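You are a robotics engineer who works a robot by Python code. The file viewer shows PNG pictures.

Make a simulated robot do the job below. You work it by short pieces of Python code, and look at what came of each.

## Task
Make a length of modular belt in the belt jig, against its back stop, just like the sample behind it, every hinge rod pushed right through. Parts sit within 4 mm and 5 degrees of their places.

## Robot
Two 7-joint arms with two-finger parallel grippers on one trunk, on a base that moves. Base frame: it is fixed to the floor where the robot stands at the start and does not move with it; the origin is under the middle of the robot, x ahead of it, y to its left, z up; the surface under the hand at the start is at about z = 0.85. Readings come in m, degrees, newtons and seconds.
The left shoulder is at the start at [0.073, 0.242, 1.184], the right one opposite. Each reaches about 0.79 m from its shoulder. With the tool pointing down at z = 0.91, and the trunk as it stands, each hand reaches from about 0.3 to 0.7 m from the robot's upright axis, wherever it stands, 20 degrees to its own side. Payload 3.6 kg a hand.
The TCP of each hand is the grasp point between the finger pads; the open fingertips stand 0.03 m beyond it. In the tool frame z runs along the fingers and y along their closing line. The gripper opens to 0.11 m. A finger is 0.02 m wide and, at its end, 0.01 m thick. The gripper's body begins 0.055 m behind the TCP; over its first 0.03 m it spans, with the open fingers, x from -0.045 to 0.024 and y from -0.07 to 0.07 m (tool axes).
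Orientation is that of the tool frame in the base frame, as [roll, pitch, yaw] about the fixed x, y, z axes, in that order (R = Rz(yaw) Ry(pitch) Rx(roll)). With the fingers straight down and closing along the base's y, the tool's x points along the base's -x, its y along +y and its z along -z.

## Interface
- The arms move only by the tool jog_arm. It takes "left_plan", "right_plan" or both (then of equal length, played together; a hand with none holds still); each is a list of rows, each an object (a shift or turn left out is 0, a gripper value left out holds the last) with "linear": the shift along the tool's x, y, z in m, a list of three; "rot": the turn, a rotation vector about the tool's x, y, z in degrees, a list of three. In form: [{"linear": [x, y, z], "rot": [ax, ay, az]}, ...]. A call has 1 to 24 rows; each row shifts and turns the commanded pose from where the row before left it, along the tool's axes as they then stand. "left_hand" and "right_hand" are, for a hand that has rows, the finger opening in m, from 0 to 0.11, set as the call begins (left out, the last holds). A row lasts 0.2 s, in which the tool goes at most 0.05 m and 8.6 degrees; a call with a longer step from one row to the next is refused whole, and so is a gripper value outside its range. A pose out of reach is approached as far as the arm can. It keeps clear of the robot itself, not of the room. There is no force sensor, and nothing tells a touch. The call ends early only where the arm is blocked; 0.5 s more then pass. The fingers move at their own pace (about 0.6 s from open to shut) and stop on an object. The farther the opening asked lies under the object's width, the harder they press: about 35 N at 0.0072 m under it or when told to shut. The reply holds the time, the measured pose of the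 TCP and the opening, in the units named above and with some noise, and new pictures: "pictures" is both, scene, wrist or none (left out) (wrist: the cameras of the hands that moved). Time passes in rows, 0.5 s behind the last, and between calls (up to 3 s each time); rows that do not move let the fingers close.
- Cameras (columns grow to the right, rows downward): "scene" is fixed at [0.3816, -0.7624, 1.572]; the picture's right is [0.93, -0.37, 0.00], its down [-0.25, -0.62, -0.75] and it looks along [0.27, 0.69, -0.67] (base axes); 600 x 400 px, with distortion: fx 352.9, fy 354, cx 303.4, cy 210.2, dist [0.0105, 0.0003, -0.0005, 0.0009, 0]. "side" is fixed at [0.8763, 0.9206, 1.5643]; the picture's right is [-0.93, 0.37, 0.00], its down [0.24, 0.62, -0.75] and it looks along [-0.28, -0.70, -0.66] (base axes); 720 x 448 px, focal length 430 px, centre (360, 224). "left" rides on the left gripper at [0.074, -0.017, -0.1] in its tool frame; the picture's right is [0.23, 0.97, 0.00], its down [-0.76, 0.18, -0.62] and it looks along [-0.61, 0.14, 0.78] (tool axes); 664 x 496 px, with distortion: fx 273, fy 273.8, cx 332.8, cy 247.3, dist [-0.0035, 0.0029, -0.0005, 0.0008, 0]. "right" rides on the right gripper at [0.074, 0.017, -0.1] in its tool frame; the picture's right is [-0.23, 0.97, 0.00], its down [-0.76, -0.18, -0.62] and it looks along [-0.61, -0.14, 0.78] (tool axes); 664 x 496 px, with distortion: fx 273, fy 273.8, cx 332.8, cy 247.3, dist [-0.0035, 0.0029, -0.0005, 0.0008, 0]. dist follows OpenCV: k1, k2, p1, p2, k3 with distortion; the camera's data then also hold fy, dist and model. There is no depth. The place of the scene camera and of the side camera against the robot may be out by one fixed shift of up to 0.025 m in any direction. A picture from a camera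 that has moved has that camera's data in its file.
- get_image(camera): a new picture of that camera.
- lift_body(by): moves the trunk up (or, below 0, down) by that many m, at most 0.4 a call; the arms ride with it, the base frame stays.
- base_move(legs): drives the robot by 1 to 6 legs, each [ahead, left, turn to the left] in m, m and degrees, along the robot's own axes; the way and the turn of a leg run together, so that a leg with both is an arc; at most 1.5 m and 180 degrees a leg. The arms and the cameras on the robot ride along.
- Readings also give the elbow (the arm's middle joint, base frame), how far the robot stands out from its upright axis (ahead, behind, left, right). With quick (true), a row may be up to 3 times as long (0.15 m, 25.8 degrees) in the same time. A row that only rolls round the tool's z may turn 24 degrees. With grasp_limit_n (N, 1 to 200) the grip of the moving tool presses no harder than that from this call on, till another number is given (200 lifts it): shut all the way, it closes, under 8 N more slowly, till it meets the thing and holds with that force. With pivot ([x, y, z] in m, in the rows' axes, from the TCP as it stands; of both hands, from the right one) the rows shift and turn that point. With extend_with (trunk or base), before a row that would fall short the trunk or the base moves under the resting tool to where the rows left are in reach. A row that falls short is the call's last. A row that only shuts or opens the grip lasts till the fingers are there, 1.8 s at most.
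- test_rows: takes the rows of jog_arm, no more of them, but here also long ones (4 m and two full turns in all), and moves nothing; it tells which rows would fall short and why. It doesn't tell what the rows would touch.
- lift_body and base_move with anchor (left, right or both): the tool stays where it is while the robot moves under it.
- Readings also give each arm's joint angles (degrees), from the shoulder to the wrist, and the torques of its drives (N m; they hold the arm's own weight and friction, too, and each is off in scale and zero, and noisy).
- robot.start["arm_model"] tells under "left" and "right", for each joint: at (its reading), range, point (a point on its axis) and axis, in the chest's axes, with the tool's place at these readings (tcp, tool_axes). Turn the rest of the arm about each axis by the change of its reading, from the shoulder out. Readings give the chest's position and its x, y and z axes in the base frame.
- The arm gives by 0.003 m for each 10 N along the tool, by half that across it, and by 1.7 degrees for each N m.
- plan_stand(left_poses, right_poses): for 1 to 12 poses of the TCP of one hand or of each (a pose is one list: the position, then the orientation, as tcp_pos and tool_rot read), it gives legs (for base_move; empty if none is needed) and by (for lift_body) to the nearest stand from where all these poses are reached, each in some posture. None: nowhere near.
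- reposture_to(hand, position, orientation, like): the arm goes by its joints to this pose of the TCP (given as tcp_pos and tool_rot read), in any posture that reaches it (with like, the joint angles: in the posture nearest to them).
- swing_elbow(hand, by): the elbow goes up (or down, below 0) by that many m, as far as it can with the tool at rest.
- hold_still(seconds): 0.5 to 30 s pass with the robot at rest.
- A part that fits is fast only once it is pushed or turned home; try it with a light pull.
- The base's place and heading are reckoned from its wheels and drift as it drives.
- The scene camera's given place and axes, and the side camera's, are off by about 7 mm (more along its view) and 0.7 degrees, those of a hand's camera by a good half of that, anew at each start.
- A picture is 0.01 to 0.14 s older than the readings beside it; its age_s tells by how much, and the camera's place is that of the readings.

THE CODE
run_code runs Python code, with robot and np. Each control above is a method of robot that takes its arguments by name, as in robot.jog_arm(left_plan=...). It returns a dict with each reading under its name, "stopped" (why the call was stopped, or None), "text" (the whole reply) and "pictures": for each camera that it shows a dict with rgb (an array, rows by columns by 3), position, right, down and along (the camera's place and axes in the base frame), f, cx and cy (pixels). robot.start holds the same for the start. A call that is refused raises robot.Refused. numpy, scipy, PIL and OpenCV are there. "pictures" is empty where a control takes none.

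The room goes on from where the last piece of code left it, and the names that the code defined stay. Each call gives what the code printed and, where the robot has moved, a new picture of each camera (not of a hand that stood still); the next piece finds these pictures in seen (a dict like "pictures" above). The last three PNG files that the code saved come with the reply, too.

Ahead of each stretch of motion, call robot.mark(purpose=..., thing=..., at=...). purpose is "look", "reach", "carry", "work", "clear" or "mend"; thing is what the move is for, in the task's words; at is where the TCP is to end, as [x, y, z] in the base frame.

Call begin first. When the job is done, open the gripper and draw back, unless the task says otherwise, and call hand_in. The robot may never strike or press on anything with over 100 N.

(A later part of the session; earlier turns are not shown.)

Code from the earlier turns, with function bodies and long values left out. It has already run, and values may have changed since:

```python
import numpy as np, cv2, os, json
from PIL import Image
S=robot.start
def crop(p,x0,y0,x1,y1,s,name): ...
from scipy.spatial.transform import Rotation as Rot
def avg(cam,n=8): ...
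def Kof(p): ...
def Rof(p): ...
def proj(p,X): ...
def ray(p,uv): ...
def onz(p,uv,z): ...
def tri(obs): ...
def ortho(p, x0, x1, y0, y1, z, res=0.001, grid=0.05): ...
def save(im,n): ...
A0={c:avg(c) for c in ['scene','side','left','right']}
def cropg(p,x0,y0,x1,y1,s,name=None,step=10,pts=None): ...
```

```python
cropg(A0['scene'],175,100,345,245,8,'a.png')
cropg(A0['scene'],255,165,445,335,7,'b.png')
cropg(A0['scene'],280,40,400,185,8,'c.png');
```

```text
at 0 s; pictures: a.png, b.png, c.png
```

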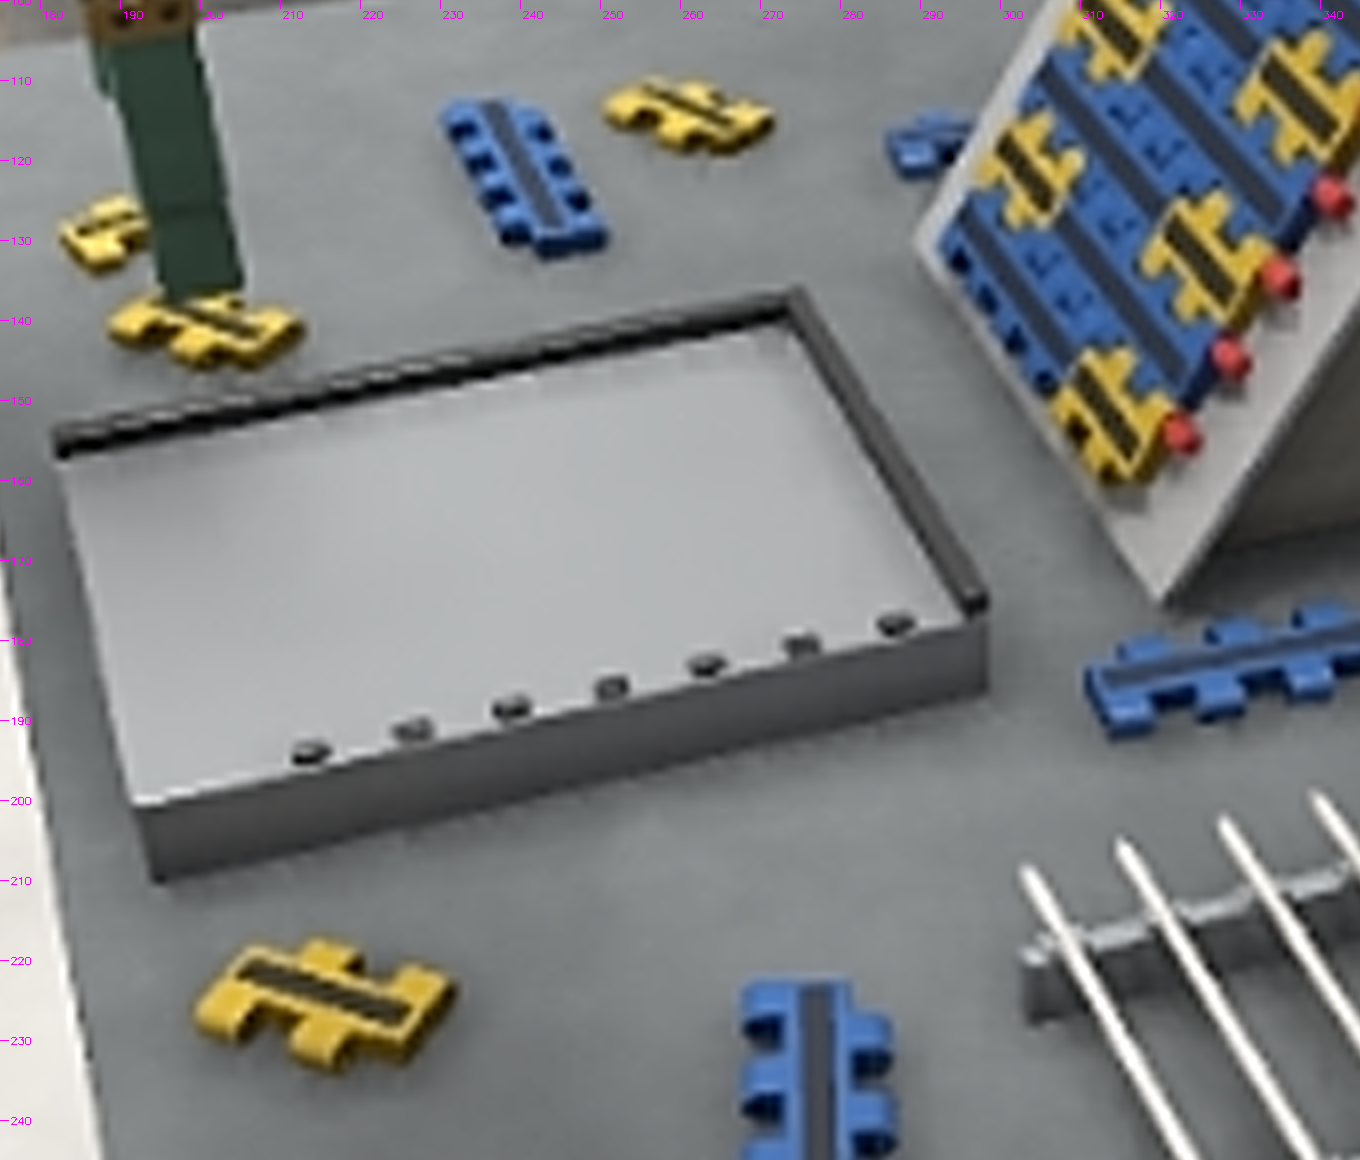

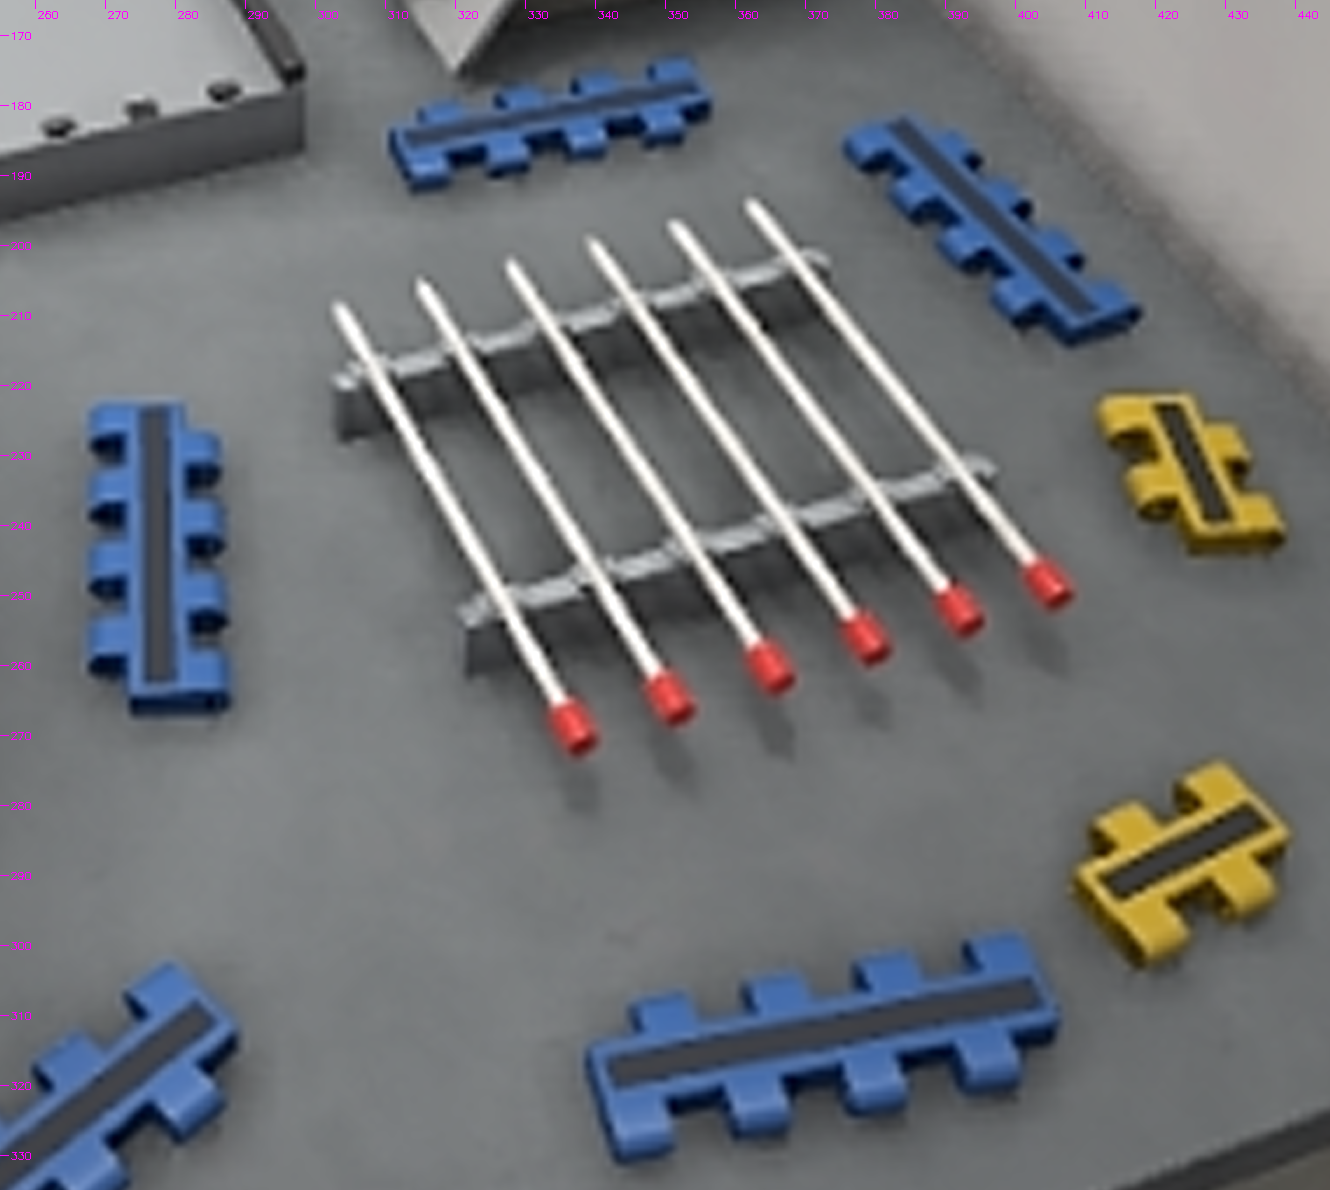

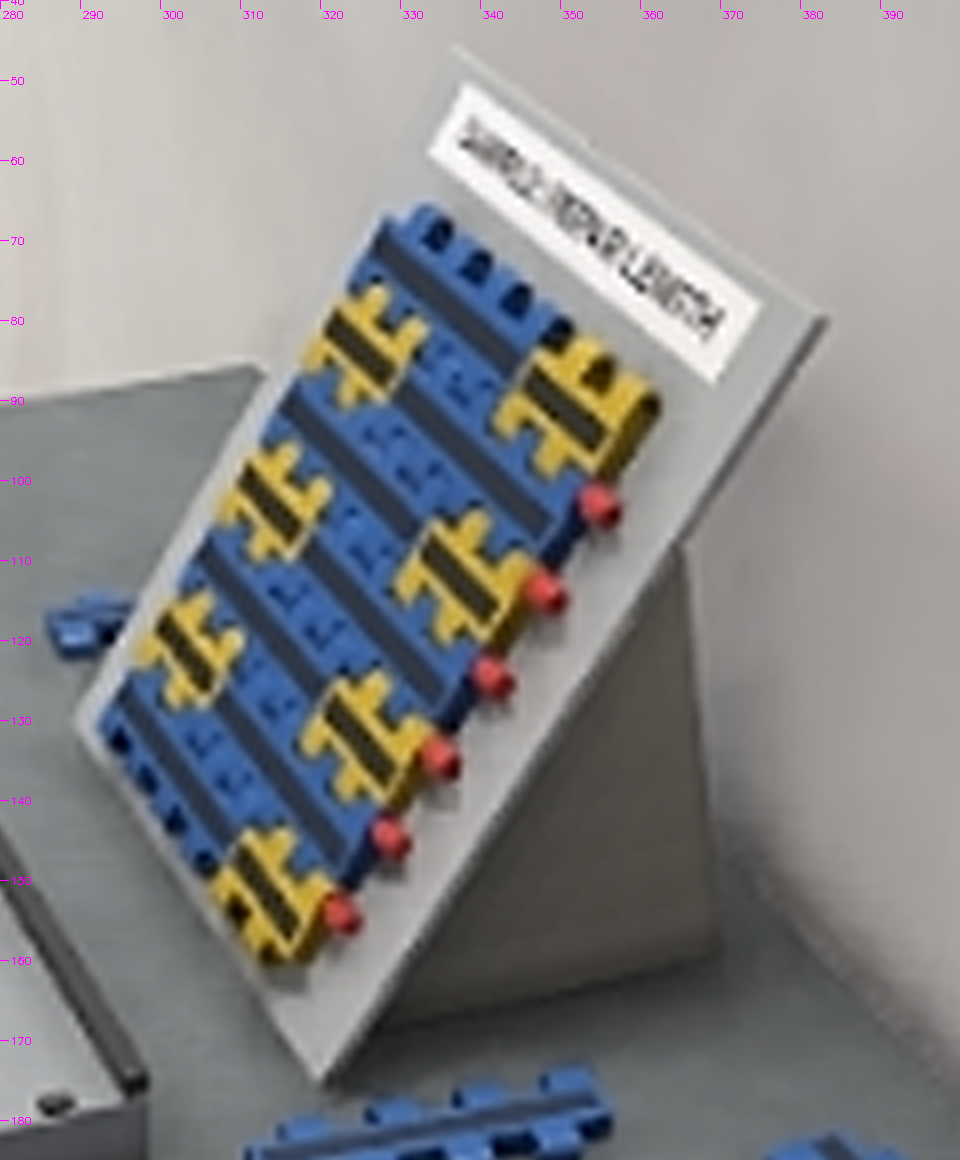

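```python
cropg(A0['side'],200,90,420,215,7,'a.png')
cropg(A0['side'],290,160,540,400,6,'b.png')
cropg(A0['side'],150,110,330,400,5,'c.png');
```

```text
at 0 s; pictures: a.png, b.png, c.png
```

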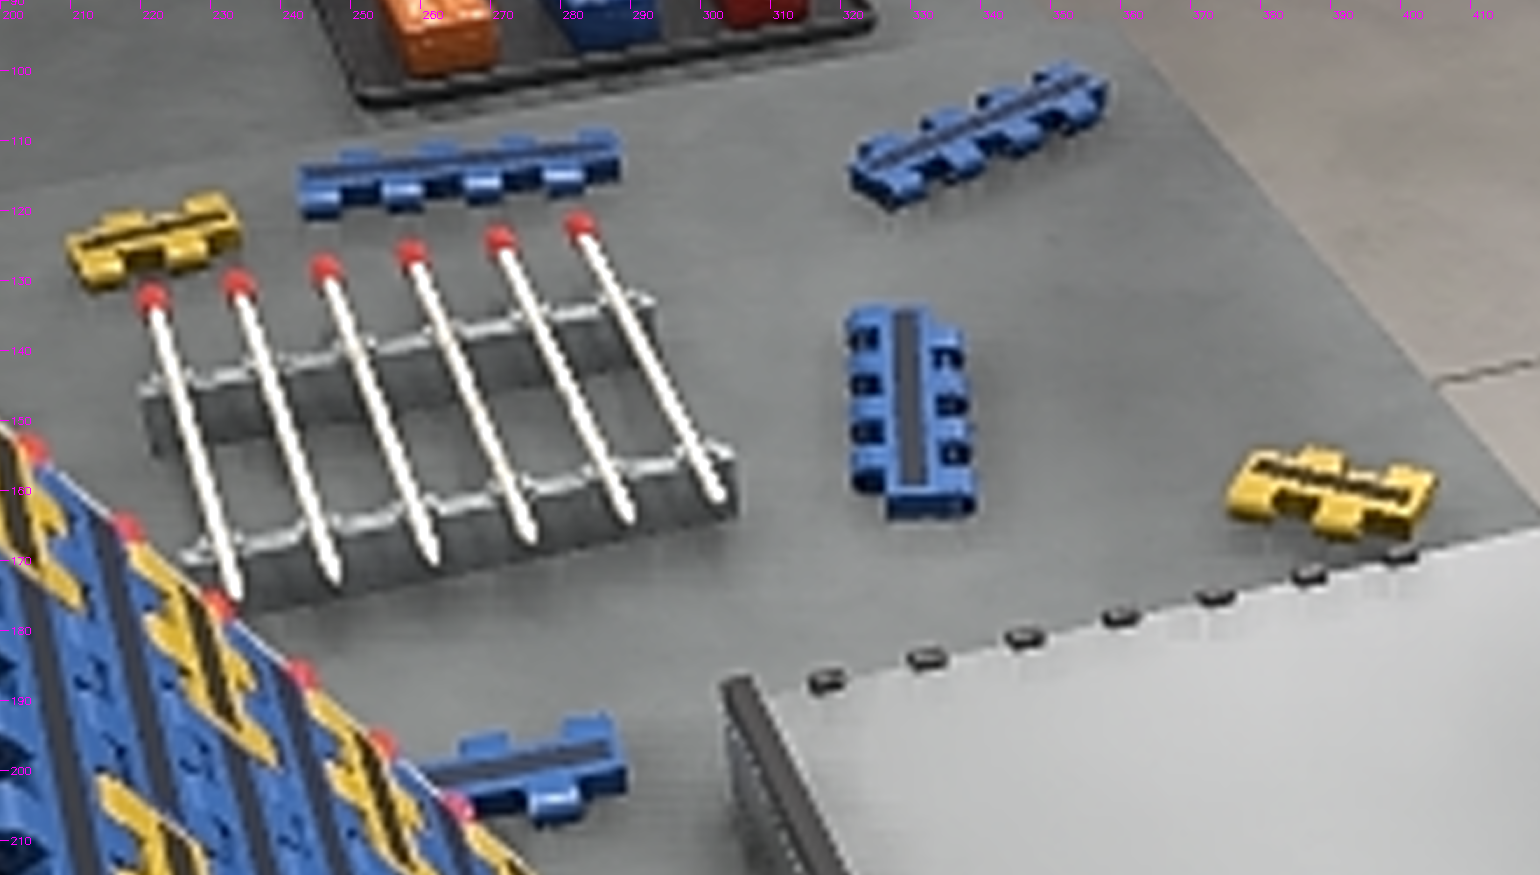

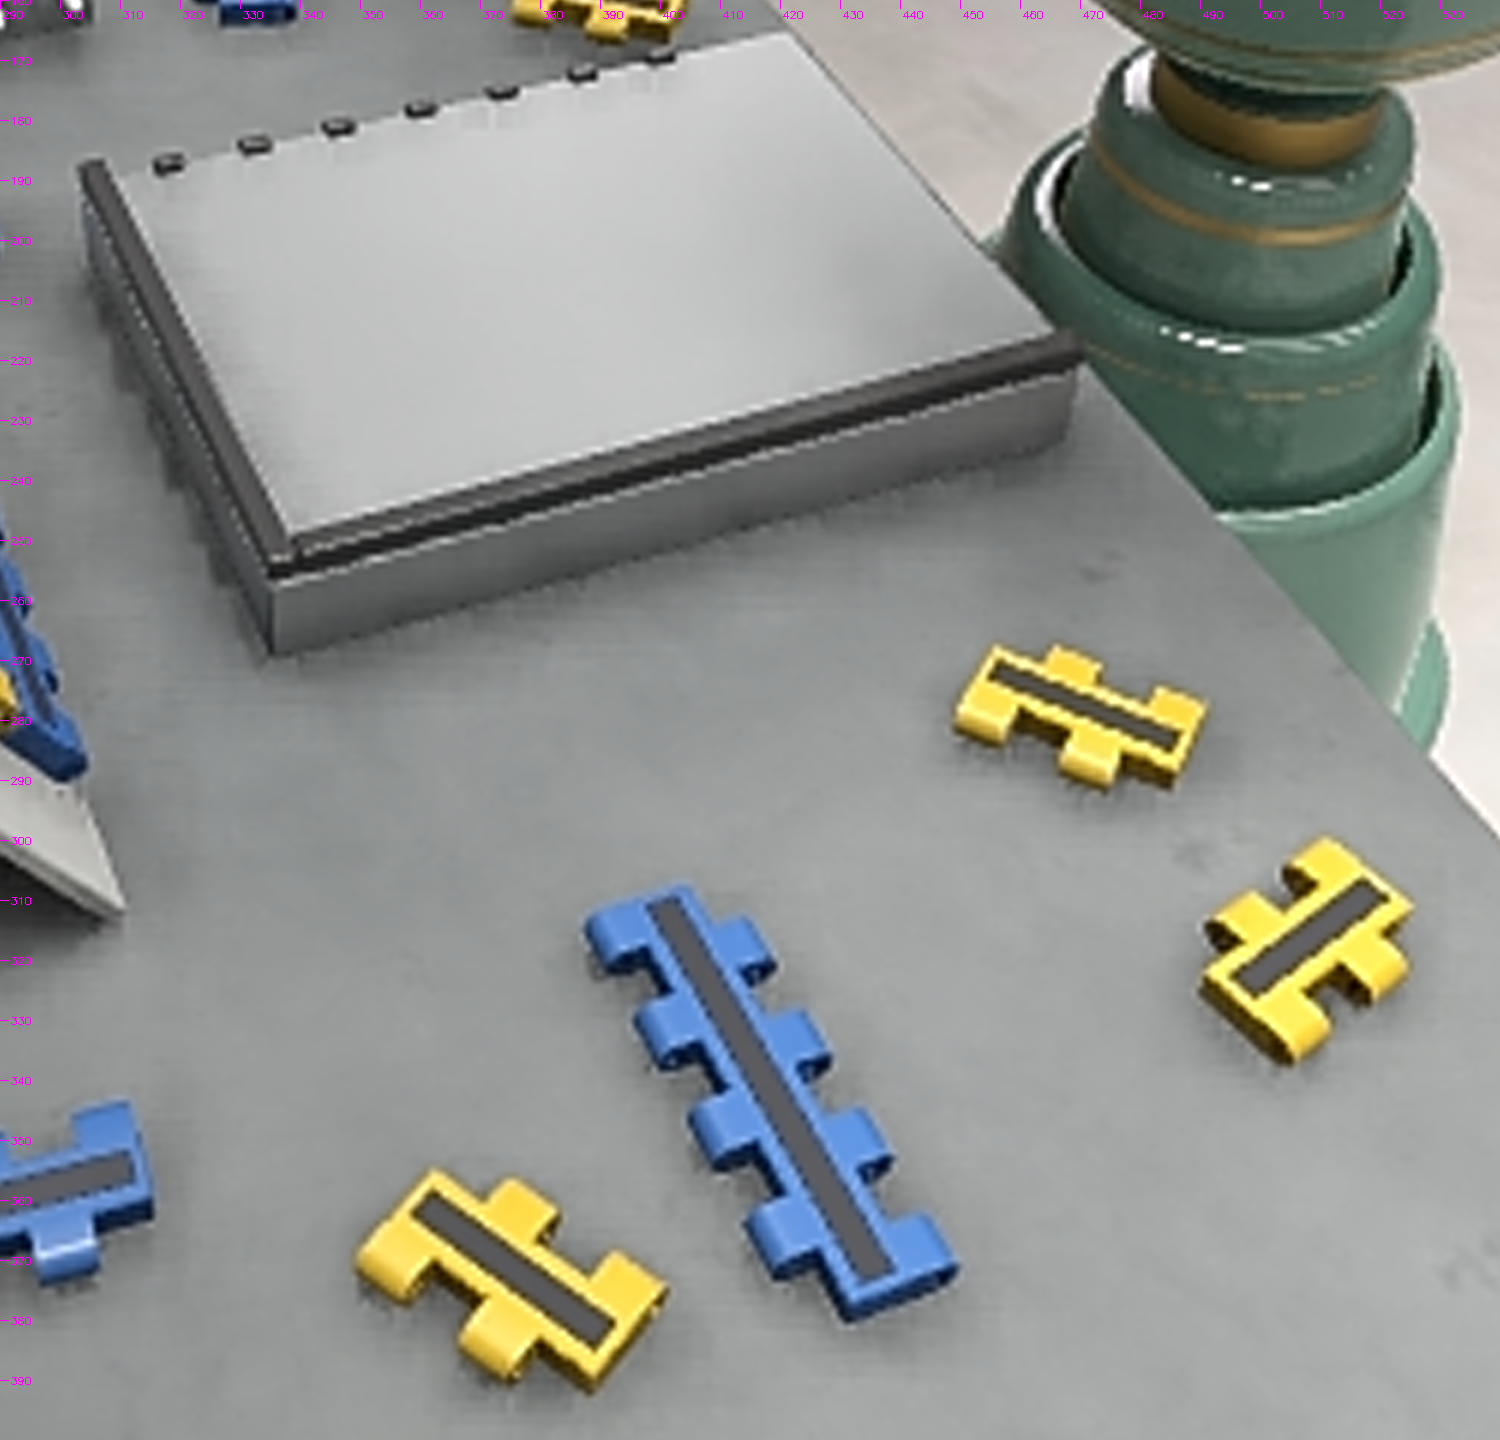

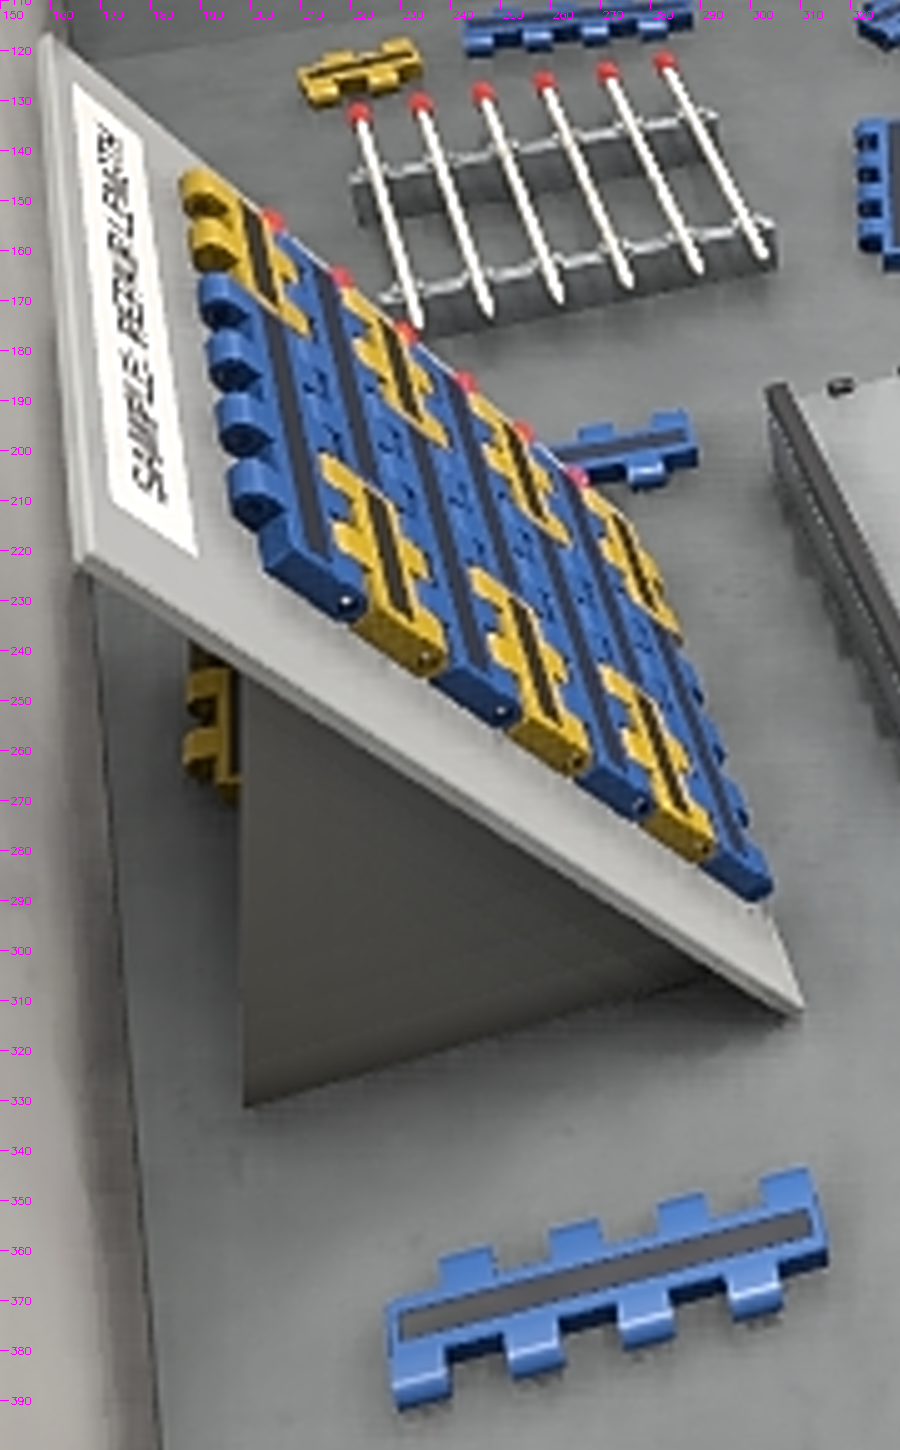

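```python
from scipy.optimize import least_squares
OB={}
def add(cam,x0,y0,s,d):
    for k,v in d.items(): OB.setdefault(k,{})[cam]=np.array([x0+v[0]/s,y0+v[1]/s])
def seq(pre,l,st=1): return {pre+str(i+st):v for i,v in enumerate(l)}
add('scene',175,100,8,{**seq('st',[(311,753),(413,730),(511,708),(612,687),(707,664),(802,644),(896,624)]),'NRt':(133,806),'NRb':(156,883),'FRb':(988,692),'bsFL':(803,285),'feN':(53,431),'bsR':(988,594),'Y1n':(238,969),'Y1f':(406,1014),'Bcl':(551,231),'Bch':(490,104),'bdBL':(912,244),'bdBR':(1160,600)})
add('scene',255,165,7,{**seq('tip',[(336,302),(420,280),(510,259),(590,238),(672,220),(749,199)]),**seq('hd',[(574,727),(670,698),(770,666),(865,638),(959,610),(1048,583)]),'B1h':(153,407),'B1l':(160,682),'B4n':(404,138),'B3n':(611,1073),'B3f':(1038,992),'Y2n':(1108,888),'Y2f':(1260,812)})
add('scene',280,40,8,{'bdTL':(454,46),'bdTR':(824,312),'lTL':(463,82),'lTR':(762,303),'lBR':(714,386),'lBL':(427,151),**seq('sh',[(599,505),(546,592),(493,677),(440,758),(390,839),(341,914)])})
add('side',200,90,7,{**seq('st',[(1400,556),(1309,575),(1216,597),(1120,616),(1024,637),(927,658),(826,681)]),**seq('tip',[(723,503),(631,522),(533,543),(435,564),(337,585),(238,602)]),**seq('hd',[(580,226),(500,240),(411,254),(325,269),(237,284),(151,297)]),'Y1n':(1408,497),'Y1f':(1256,465),'B1h':(914,484),'B1l':(905,312),'B4n':(612,747),'B3n':(616,146),'B3f':(303,176),'Y2n':(229,217),'Y2f':(80,243)})
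add('side',290,160,6,{'NRt':(789,32),'FLb':(272,655),'NLb':(1066,437),'bsFL':(268,566),'bsR':(79,163),'feN':(1086,346),'Yaf':(991,671),'Yan':(1177,741),'Ybn':(1377,888),'Ybf':(1245,986),'Ycf':(422,1203),'Ycn':(605,1334),'Bcl':(664,900),'Bch':(877,1276),'bdBL':(124,909)})
add('side',150,110,5,{'bdTR':(51,33),'bdTL':(88,557),'lTR':(72,82),'lTL':(112,508),'lBL':(199,557),'lBR':(141,135),**seq('sh',[(273,219),(340,279),(405,331),(464,382),(522,431),(577,477)])})
add('left',370,120,6,{'Yaf':(137,337),'Yan':(408,223),'Ybn':(760,191),'Ybf':(670,448),'Ycf':(189,1097),'Ycn':(380,1061),'Bcl':(107,828)})
add('left',0,0,4,{**seq('st',[(486,376),(515,511),(541,629),(563,733)]),'NRt':(420,84),'NLb':(1360,328),'feN':(1365,356),'bsFL':(1186,1150),'Y1n':(224,119),'Y1f':(119,278),'B1h':(182,688),**seq('tip',[(263,905),(296,974),(325,1043)]),'bdBR':(734,1128),'bdBL':(1336,1220)})
add('right',220,0,4,{**seq('st',[(810,319),(811,443),(812,553),(813,650),(813,738),(814,817),(815,888)]),'NRt':(794,68),'NRb':(765,72),'bsR':(813,964),'Y1n':(563,220),'Y1f':(462,412),'B1h':(450,766),'B1l':(127,741),**seq('tip',[(513,934),(526,992),(538,1050),(550,1101)]),**seq('hd',[(87,1064),(117,1115),(143,1162)],2),'B4n':(750,990),'bdBR':(836,1030)})
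names=[k for k in OB if len(OB[k])>=2]
cams=['scene','side','left','right']
def pert(p,v):
    q=dict(p); R=Rot.from_rotvec(v[3:6]).as_matrix()
    q['position']=p['position']+v[:3]
    for a in('right','down','along'): q[a]=R@p[a]
    return q
def orthon(p):
    U,_,Vt=np.linalg.svd(Rof(p)); R=U@Vt; q=dict(p); q['right'],q['down'],q['along']=R; return q
A0={c:orthon(A0[c]) for c in cams}
X0=np.array([tri([(A0[c],uv) for c,uv in OB[k].items()])[0] for k in names])
modn=[k for k in names if k[0] in 'YB']
def res(v):
    C={c:pert(A0[c],v[6*i:6*i+6]) for i,c in enumerate(cams)}
    X=v[25:].reshape(-1,3); r=[]
    for c in cams:
        idx=[i for i,k in enumerate(names) if c in OB[k]]
        r.append(((proj(C[c],X[idx])-np.array([OB[names[i]][c] for i in idx]))/0.4).ravel())
    for i,c in enumerate(cams):
        r.append(v[6*i:6*i+3]/(0.016 if i<2 else 0.003)); r.append(v[6*i+3:6*i+6]/np.radians(0.6 if i<2 else 0.35))
    r.append(np.array([X[names.index(k),2]-v[24] for k in modn])/0.0003)
    return np.concatenate(r)
sol=least_squares(res,np.r_[np.zeros(24),0.86,X0.ravel()],loss='soft_l1',x_scale=0.001)
v=sol.x
C0={c:pert(A0[c],v[6*i:6*i+6]) for i,c in enumerate(cams)}
CAL={c:v[6*i:6*i+6].copy() for i,c in enumerate(cams)}
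for c in cams: print(c,np.round(CAL[c][:3]*1000,1),np.round(np.degrees(CAL[c][3:]),2))
print('ztop',v[24], 'rms',np.sqrt(np.mean(res(v)**2)))
PT={k:x for k,x in zip(names,v[25:].reshape(-1,3))}
for k in names: print(k,np.round(PT[k],4),[np.round(proj(C0[c],PT[k])-uv,1).tolist() for c,uv in OB[k].items()])
```

```text
scene [-11.1  -3.6 -10.7] [-0.17  0.1   0.44]
side [ -5.2  -6.5 -13.3] [ 0.36  0.41 -0.34]
left [-1.3  0.9 -0.6] [-0.06 -0.13 -0.33]
right [ 2.1 -0.6  1.4] [-0.08 -0.06  0.21]
ztop 0.8750704400658955 rms 0.45293814878332594
st1 [0.414  0.0747 0.9038] [[-0.1, 0.1], [-0.0, -0.1], [0.1, -0.1], [0.0, 0.1]]
st2 [0.4516 0.0742 0.9039] [[-0.1, 0.1], [0.0, -0.0], [0.0, -0.0], [0.0, 0.1]]
st3 [0.4893 0.0739 0.9037] [[0.2, 0.1], [0.0, -0.2], [0.0, -0.0], [0.0, -0.0]]
st4 [0.5271 0.0733 0.9037] [[-0.1, -0.0], [0.2, 0.0], [0.0, -0.0], [-0.1, 0.2]]
st5 [0.5646 0.0728 0.9038] [[0.0, 0.2], [0.2, -0.0], [0.0, 0.1]]
st6 [0.6021 0.0723 0.9038] [[-0.0, 0.0], [0.1, 0.1], [-0.0, 0.1]]
st7 [0.64   0.0721 0.9032] [[-0.1, 0.0], [0.2, 0.1], [-0.1, 0.2]]
NRt [0.3491 0.0724 0.9   ] [[-0.0, 0.1], [-0.3, -0.2], [0.0, 0.1], [-0.0, -0.2]]
NRb [0.3494 0.0721 0.8632] [[-0.2, 0.1], [0.0, 0.1]]
bsFL [0.6809 0.3151 0.9102] [[-0.0, 0.2], [0.2, 0.1], [-0.1, 0.2]]
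feN [0.3524 0.3185 0.9105] [[-0.2, -0.3], [-0.0, 0.2], [-0.1, -0.0]]
bsR [0.677  0.0684 0.9109] [[-0.0, -0.2], [0.2, 0.2], [-0.1, 0.1]]
Y1n [0.3722 0.0023 0.8751] [[0.6, -0.2], [0.3, 0.2], [0.0, -0.2], [-0.1, 0.1]]
Y1f [ 0.4203 -0.0427  0.8751] [[-0.0, 0.3], [0.1, 0.0], [0.0, 0.2], [-0.1, -0.2]]
Bcl [0.6018 0.47   0.8751] [[0.5, -0.3], [-0.1, -0.1], [0.1, -0.2]]
Bch [0.6028 0.611  0.875 ] [[0.0, -0.3], [0.0, -0.1]]
bdBL [0.7634 0.4049 0.8678] [[0.0, -0.0], [0.1, 0.1], [-0.1, 0.1]]
bdBR [0.761  0.0907 0.8687] [[0.1, 0.3], [-0.2, -0.1], [0.4, 0.1]]
tip1 [ 0.6401 -0.0663  0.8942] [[0.0, -0.2], [-0.3, -0.0], [-0.0, -0.0], [0.0, -0.3]]
tip2 [ 0.6767 -0.0666  0.8938] [[-0.0, 0.1], [-0.2, 0.0], [-0.1, 0.1], [0.1, -0.3]]
tip3 [ 0.7163 -0.0675  0.8938] [[-0.2, 0.0], [-0.6, -0.2], [0.0, -0.0], [0.1, -0.1]]
tip4 [ 0.7535 -0.0674  0.8936] [[0.0, 0.0], [-0.3, -0.3], [0.1, -0.4]]
tip5 [ 0.7908 -0.0678  0.8922] [[-0.2, 0.1], [-0.2, -0.0]]
tip6 [ 0.8273 -0.0683  0.8933] [[-0.1, 0.0], [-0.1, -0.0]]
hd1 [ 0.6366 -0.3     0.8959] [[0.1, -0.0], [0.2, 0.0]]
hd2 [ 0.6728 -0.3     0.8954] [[0.0, -0.0], [0.2, 0.2], [-0.1, 0.1]]
hd3 [ 0.7116 -0.3001  0.8956] [[0.1, -0.0], [0.4, 0.3], [-0.1, 0.3]]
hd4 [ 0.7492 -0.3008  0.8957] [[0.2, -0.1], [0.4, 0.2], [-0.1, 0.1]]
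hd5 [ 0.7868 -0.3018  0.8959] [[0.3, -0.1], [0.3, 0.1]]
hd6 [ 0.823  -0.3027  0.8965] [[0.3, -0.1], [0.3, 0.1]]
B1h [ 0.5576 -0.0784  0.8751] [[0.2, -0.2], [-0.2, 0.4], [-0.1, -0.1], [-0.0, -0.2]]
B1l [ 0.5149 -0.214   0.875 ] [[-0.3, 0.2], [-0.1, -0.3], [0.2, 0.1]]
B4n [0.7158 0.045  0.8751] [[-0.0, 0.1], [-0.3, 0.1], [0.0, -0.3]]
B3n [ 0.5971 -0.4114  0.8751] [[-0.3, 0.0], [-1.0, -0.1]]
B3f [ 0.7376 -0.4343  0.875 ] [[0.2, -0.2], [0.4, -0.3]]
Y2n [ 0.7796 -0.409   0.875 ] [[-0.3, -0.0], [-0.7, -0.5]]
Y2f [ 0.8455 -0.4022  0.8751] [[-0.0, 0.1], [-0.0, 0.3]]
bdTL [0.9478 0.4045 1.1593] [[-0.1, 0.1], [-0.1, -0.0]]
bdTR [0.9421 0.0867 1.161 ] [[-0.8, 0.3], [-0.3, -0.1]]
lTL [0.941  0.3776 1.1536] [[0.2, -0.1], [0.1, 0.0]]
lTR [0.9375 0.1166 1.1546] [[-0.0, 0.0], [-0.0, -0.0]]
lBR [0.92   0.114  1.1274] [[-0.0, 0.0], [-0.0, -0.0]]
lBL [0.9234 0.3752 1.1276] [[-0.1, 0.0], [-0.0, -0.0]]
sh1 [0.8812 0.1208 1.085 ] [[0.1, -0.1], [0.1, 0.0]]
sh2 [0.8621 0.1217 1.0525] [[0.0, -0.0], [0.0, 0.0]]
sh3 [0.8416 0.121  1.0209] [[-0.0, 0.0], [-0.0, -0.0]]
sh4 [0.8221 0.1217 0.9894] [[0.2, -0.1], [0.1, 0.0]]
sh5 [0.8019 0.1218 0.9569] [[0.1, -0.0], [0.1, 0.0]]
sh6 [0.7818 0.123  0.9254] [[0.0, -0.0], [0.0, 0.0]]
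NLb [0.352  0.318  0.8636] [[-0.2, -0.1], [0.1, -0.1]]
Yaf [0.4502 0.4223 0.875 ] [[0.3, -0.3], [-0.0, 0.2]]
Yan [0.4087 0.4742 0.8751] [[-0.0, 0.0], [-0.0, -0.0]]
Ybn [0.3837 0.5506 0.8751] [[0.0, -0.1], [0.0, 0.0]]
Ybf [0.4474 0.5668 0.8751] [[-0.4, 0.1], [0.1, -0.2]]
Ycf [0.7149 0.542  0.8751] [[-0.1, -0.1], [0.2, -0.1]]
Ycn [0.6823 0.5988 0.8751] [[0.1, 0.1], [-0.2, -0.0]]
at 0 s; pictures: none, as the robot has not moved
```

```python
ZT=0.863
print('right plate back',onz(C0['scene'],[(280+720/8,40+955/8),(280+375/8,40+1030/8)],ZT))
print('left plate back',onz(C0['side'],[(150+245/5,110+1106/5),(150+705/5,110+980/5)],ZT))
print('yellow',onz(C0['side'],[(150+365/8,200+535/8),(150+362/8,200+355/8),(150+300/8,200+495/8),(150+305/8,200+385/8),(150+378/8,200+515/8)],0.875))
print('brown',onz(C0['side'],[(150+308/8,200+345/8),(150+308/8,200+310/8)],ZT))
print('wall side',onz(C0['side'],[(150+148/8,200+220/8),(150+222/8,200+1150/8),(185,447)],ZT))
print('wall scene',onz(C0['scene'],[(514,297),(312,86),(440,211)],ZT))
v_=ray(C0['scene'],[(280+682/8,40+545/8)])[0]; t=(0.11-C0['scene']['position'][1])/v_[1]; print('apex',C0['scene']['position']+t*v_)
save(ortho(C0['scene'],0.25,1.1,-0.6,0.75,0.875,0.001,0.1),'a.png')
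save(ortho(C0['side'],0.25,1.1,-0.6,0.85,0.875,0.001,0.1),'b.png')
im=np.clip((A0['side']['rgb']/255.)**0.6*255*1.1,0,255).astype(np.uint8)
cropg(im,165,220,225,290,14,'c.png',5);
```

```text
right plate back [[0.96402734 0.1199649  0.863     ]
 [0.8001216  0.12340351 0.863     ]]
left plate back [[0.97053259 0.36798338 0.863     ]
 [0.79505465 0.37397761 0.863     ]]
yellow [[0.95736324 0.20966008 0.875     ]
 [0.95083376 0.13898965 0.875     ]
 [0.97195345 0.18835839 0.875     ]
 [0.9667383  0.14554506 0.875     ]
 [0.95337849 0.20346642 0.875     ]]
brown [[0.96610371 0.11544181 0.863     ]
 [0.9647167  0.10042553 0.863     ]]
wall side [[1.00502031 0.04311769 0.863     ]
 [1.00954409 0.38160605 0.863     ]
 [1.01346556 0.57303628 0.863     ]]
wall scene [[ 0.99582134 -0.4983569   0.863     ]
 [ 1.0111024   0.77415935  0.863     ]
 [ 1.02316216 -0.19187503  0.863     ]]
apex [0.91255213 0.11       1.068035  ]
at 0 s; pictures: a.png, b.png, c.png
```

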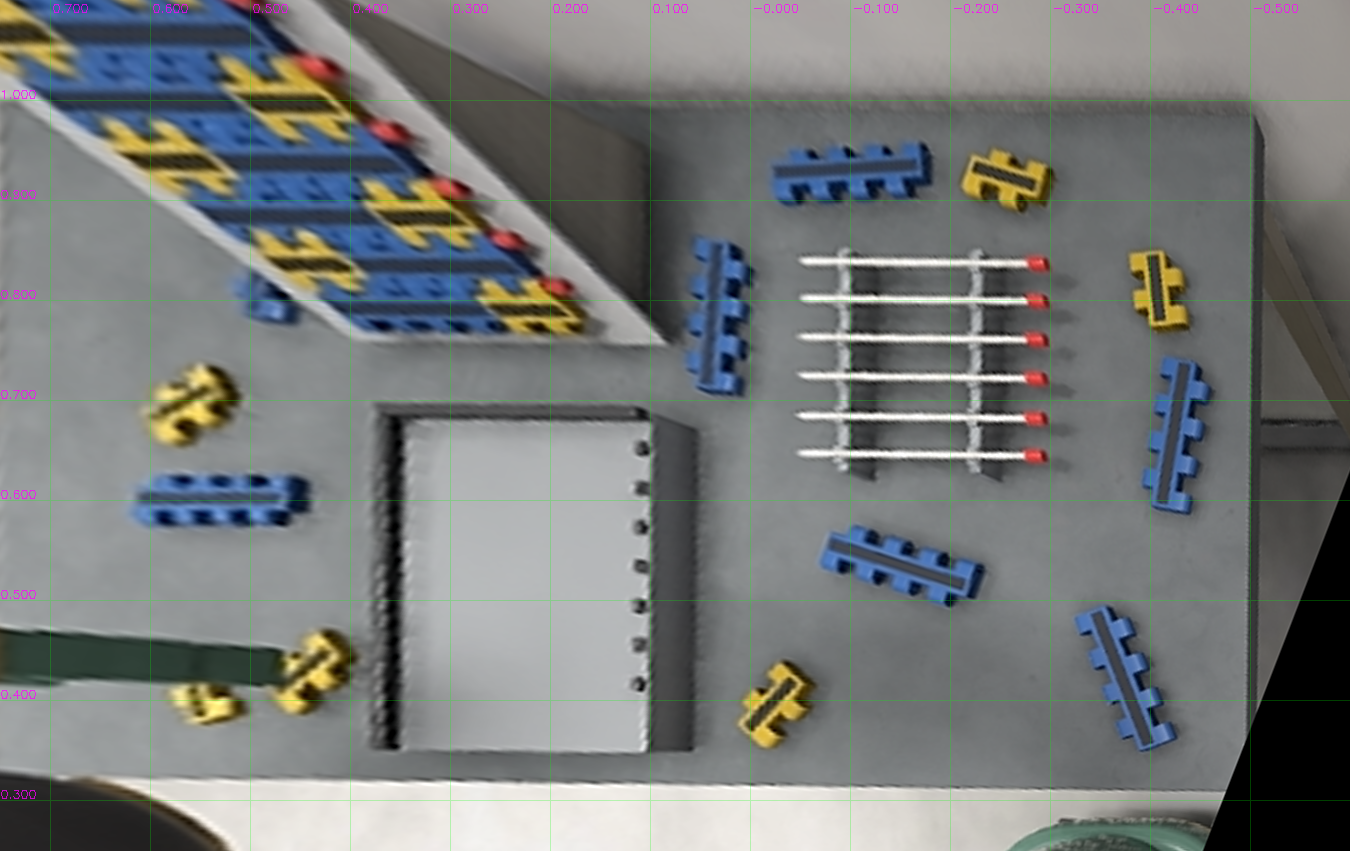

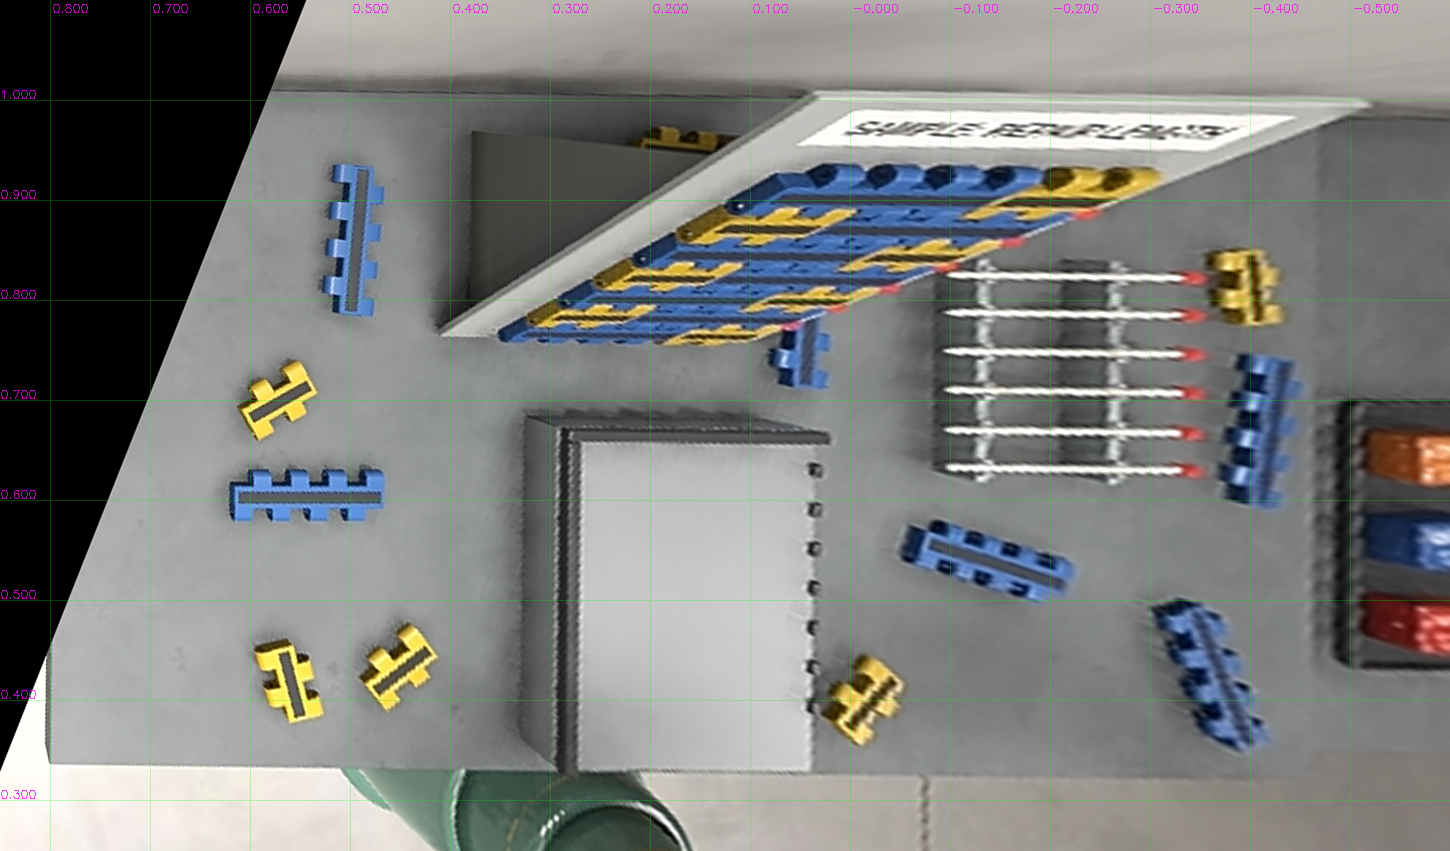

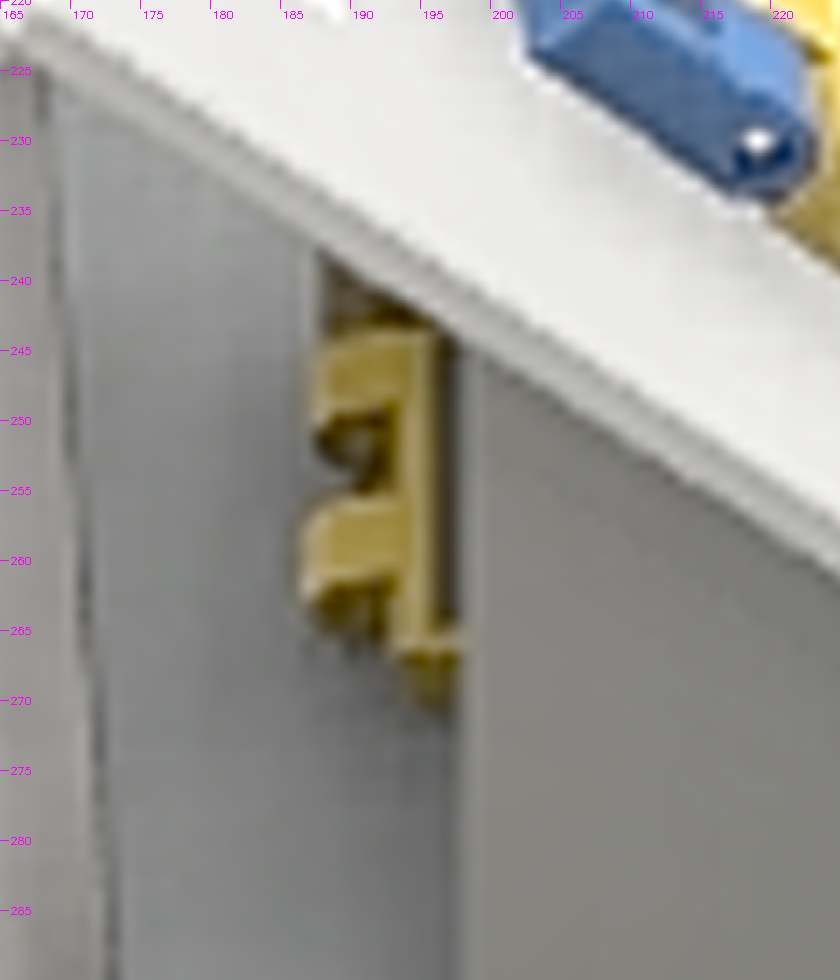

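```python
r=robot.get_image(camera='right'); print(r.keys()); print(r['text'])
ps=np.array([robot.get_image(camera='right')['pictures']['right']['position'] for i in range(8)]); print(ps.mean(0),ps.std(0))
print([m for m in dir(robot) if not m.startswith('_')])
def ps_(**k):
    try:
        r=robot.plan_stand(**k); print({a:b for a,b in r.items() if a not in('pictures',)})
    except robot.Refused as e: print('refused',e)
ps_(right_poses=[[0.62,0.15,0.93,180,0,180],[0.39,0.15,0.93,180,0,180]])
ps_(right_poses=[[0.91,-0.1,0.895,180,0,180]])
ps_(right_poses=[[0.91,-0.1,0.895,180,0,180],[0.62,0.15,0.93,180,0,180],[0.39,0.15,0.93,180,0,180]])
ps_(left_poses=[[0.86,0.49,0.895,180,0,90]])
ps_(left_poses=[[0.86,0.49,0.895,180,0,-90]])
```

```text
dict_keys(['stopped', 'text', 'taken', 'pictures'])
taken
[ 0.3353 -0.0267  1.3162] [5.55111512e-17 0.00000000e+00 0.00000000e+00]
['Refused', 'start']
{'stopped': None, 'text': 'legs: [[0.075, 0.075, 0.0], [0.0, 0.0, 15.0]]\nby: -0.1', 'legs': [[0.075, 0.075, 0.0], [0.0, 0.0, 15.0]], 'by': -0.1}
{'stopped': None, 'text': 'legs: [[0.225, 0.0, 0.0], [0.0, 0.0, 30.0]]\nby: 0.0', 'legs': [[0.225, 0.0, 0.0], [0.0, 0.0, 30.0]], 'by': 0.0}
{'stopped': None, 'text': 'legs: [[0.225, -0.075, 0.0], [0.0, 0.0, 60.0]]\nby: 0.1', 'legs': [[0.225, -0.075, 0.0], [0.0, 0.0, 60.0]], 'by': 0.1}
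{'stopped': None, 'text': 'legs: [[0.225, 0.45, 0.0], [0.0, 0.0, -30.0]]\nby: 0.0', 'legs': [[0.225, 0.45, 0.0], [0.0, 0.0, -30.0]], 'by': 0.0}
{'stopped': None, 'text': 'legs: [[0.225, 0.45, 0.0], [0.0, 0.0, -30.0]]\nby: 0.0', 'legs': [[0.225, 0.45, 0.0], [0.0, 0.0, -30.0]], 'by': 0.0}
at 0 s; pictures: scene, side
```

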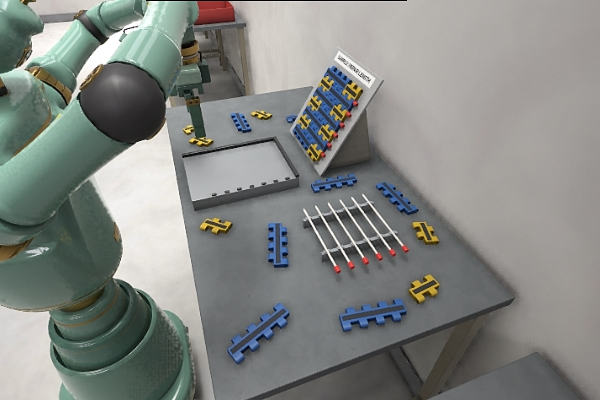

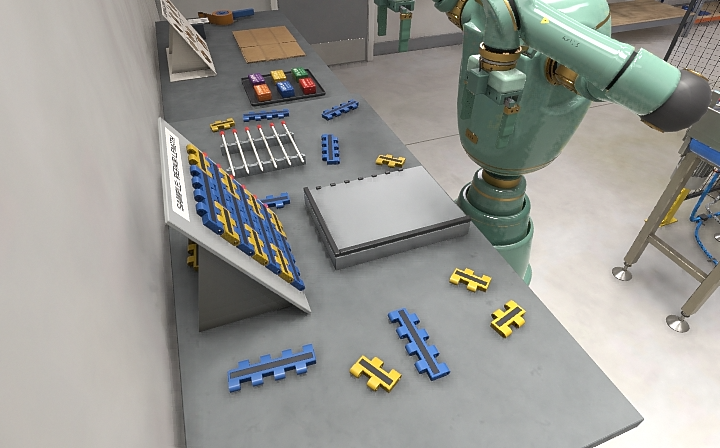

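```python
def circ(z,r,cx=0.002,cy=0.003,n=80):
    a=np.linspace(0,2*np.pi,n); return np.c_[cx+r*np.cos(a),cy+r*np.sin(a),np.full(n,z)]
cropg(C0['side'],430,0,640,300,4,'a.png',20,pts=np.vstack([proj(C0['side'],circ(z,r)) for z,r in[(0.863,0.1),(0.863,0.15)]]))
cropg(C0['scene'],0,0,220,400,3,'b.png',20,pts=np.vstack([proj(C0['scene'],circ(z,r)) for z,r in[(0.863,0.1),(0.863,0.15)]]))
AM=S['arm_model']
def fk_chest(h,q,all_=False):
    m=AM[h]; R=np.eye(3); t=np.zeros(3); pts=[];axs=[]
    for i in range(7):
        a=np.array(m['axis'][i]); a=a/np.linalg.norm(a); p=np.array(m['point'][i])
        pts.append(R@p+t); axs.append(R@a)
        Ri=Rot.from_rotvec(a*np.radians(q[i]-m['at'][i])).as_matrix()
        t=t+R@(p-Ri@p); R=R@Ri
    T=R@np.array(m['tcp'])+t; Rt=R@np.array(m['tool_axes']).T
    return (T,Rt,np.array(pts),np.array(axs)) if all_ else (T,Rt)
for h in('left','right'):
    T,Rt,pts,axs=fk_chest(h,AM[h]['at'],True)
    Rc=np.array(S['chest axes']).T; pc=np.array(S['chest position'])
    print(h,Rc@T+pc,np.round(pts@Rc.T+pc,3)); print(np.linalg.norm(np.diff(np.vstack([pts,T]),axis=0),axis=1))
    print(np.degrees(np.arccos(np.sum(axs[1:]*axs[:-1],1))))
r=robot.test_rows(right_plan=[{'linear':[-0.35,-0.1,0.32]}]); print(r['text'])
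r=robot.test_rows(right_plan=[{'linear':[-0.30,-0.2,0.32]}]); print(r['text'])
r=robot.test_rows(right_plan=[{'linear':[-0.25,-0.2,0.32]}]); print(r['text'])
```

```text
left [0.37818963 0.31430187 1.15728052] [[0.073 0.173 1.184]
 [0.073 0.241 1.184]
 [0.103 0.328 1.201]
 [0.198 0.52  1.253]
 [0.269 0.467 1.29 ]
 [0.378 0.314 1.347]
 [0.378 0.314 1.292]]
[0.068      0.09362142 0.22037824 0.09663778 0.19583999 0.05499973
 0.13498981]
[89.99881284 90.00013579 90.00272691 89.99850279 59.99085907 59.98740335]
right [ 0.40884568 -0.04539198  1.21491577] [[ 0.073 -0.174  1.184]
 [ 0.073 -0.242  1.184]
 [ 0.144 -0.273  1.237]
 [ 0.319 -0.317  1.364]
 [ 0.363 -0.235  1.388]
 [ 0.409 -0.045  1.405]
 [ 0.409 -0.045  1.35 ]]
[0.0681     0.09356821 0.22031657 0.09667482 0.19584731 0.05499973
 0.13498985]
[90.00168394 89.99827082 90.00142887 89.99963505 59.98733575 59.98796535]
right hand would fall short: row 1 (row 1: joint 7 at its end (1 is at the shoulder); short by 0.178 m and 0.0 degrees; the last pose is in reach with the trunk moved by -0.3 m; with extend_with the robot looks for a place from which the rows are in reach)
right hand would fall short: row 1 (row 1: joint 7 at its end (1 is at the shoulder); short by 0.14 m and 0.0 degrees; the last pose is in reach with the trunk moved by -0.1 m; with extend_with the robot looks for a place from which the rows are in reach)
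right hand would fall short: row 1 (row 1: joint 7 at its end (1 is at the shoulder); short by 0.073 m and 0.0 degrees; another posture of the arm reaches the last pose; with extend_with the robot looks for a place from which the rows are in reach)
at 0 s; pictures: scene, side, a.png, b.png
```

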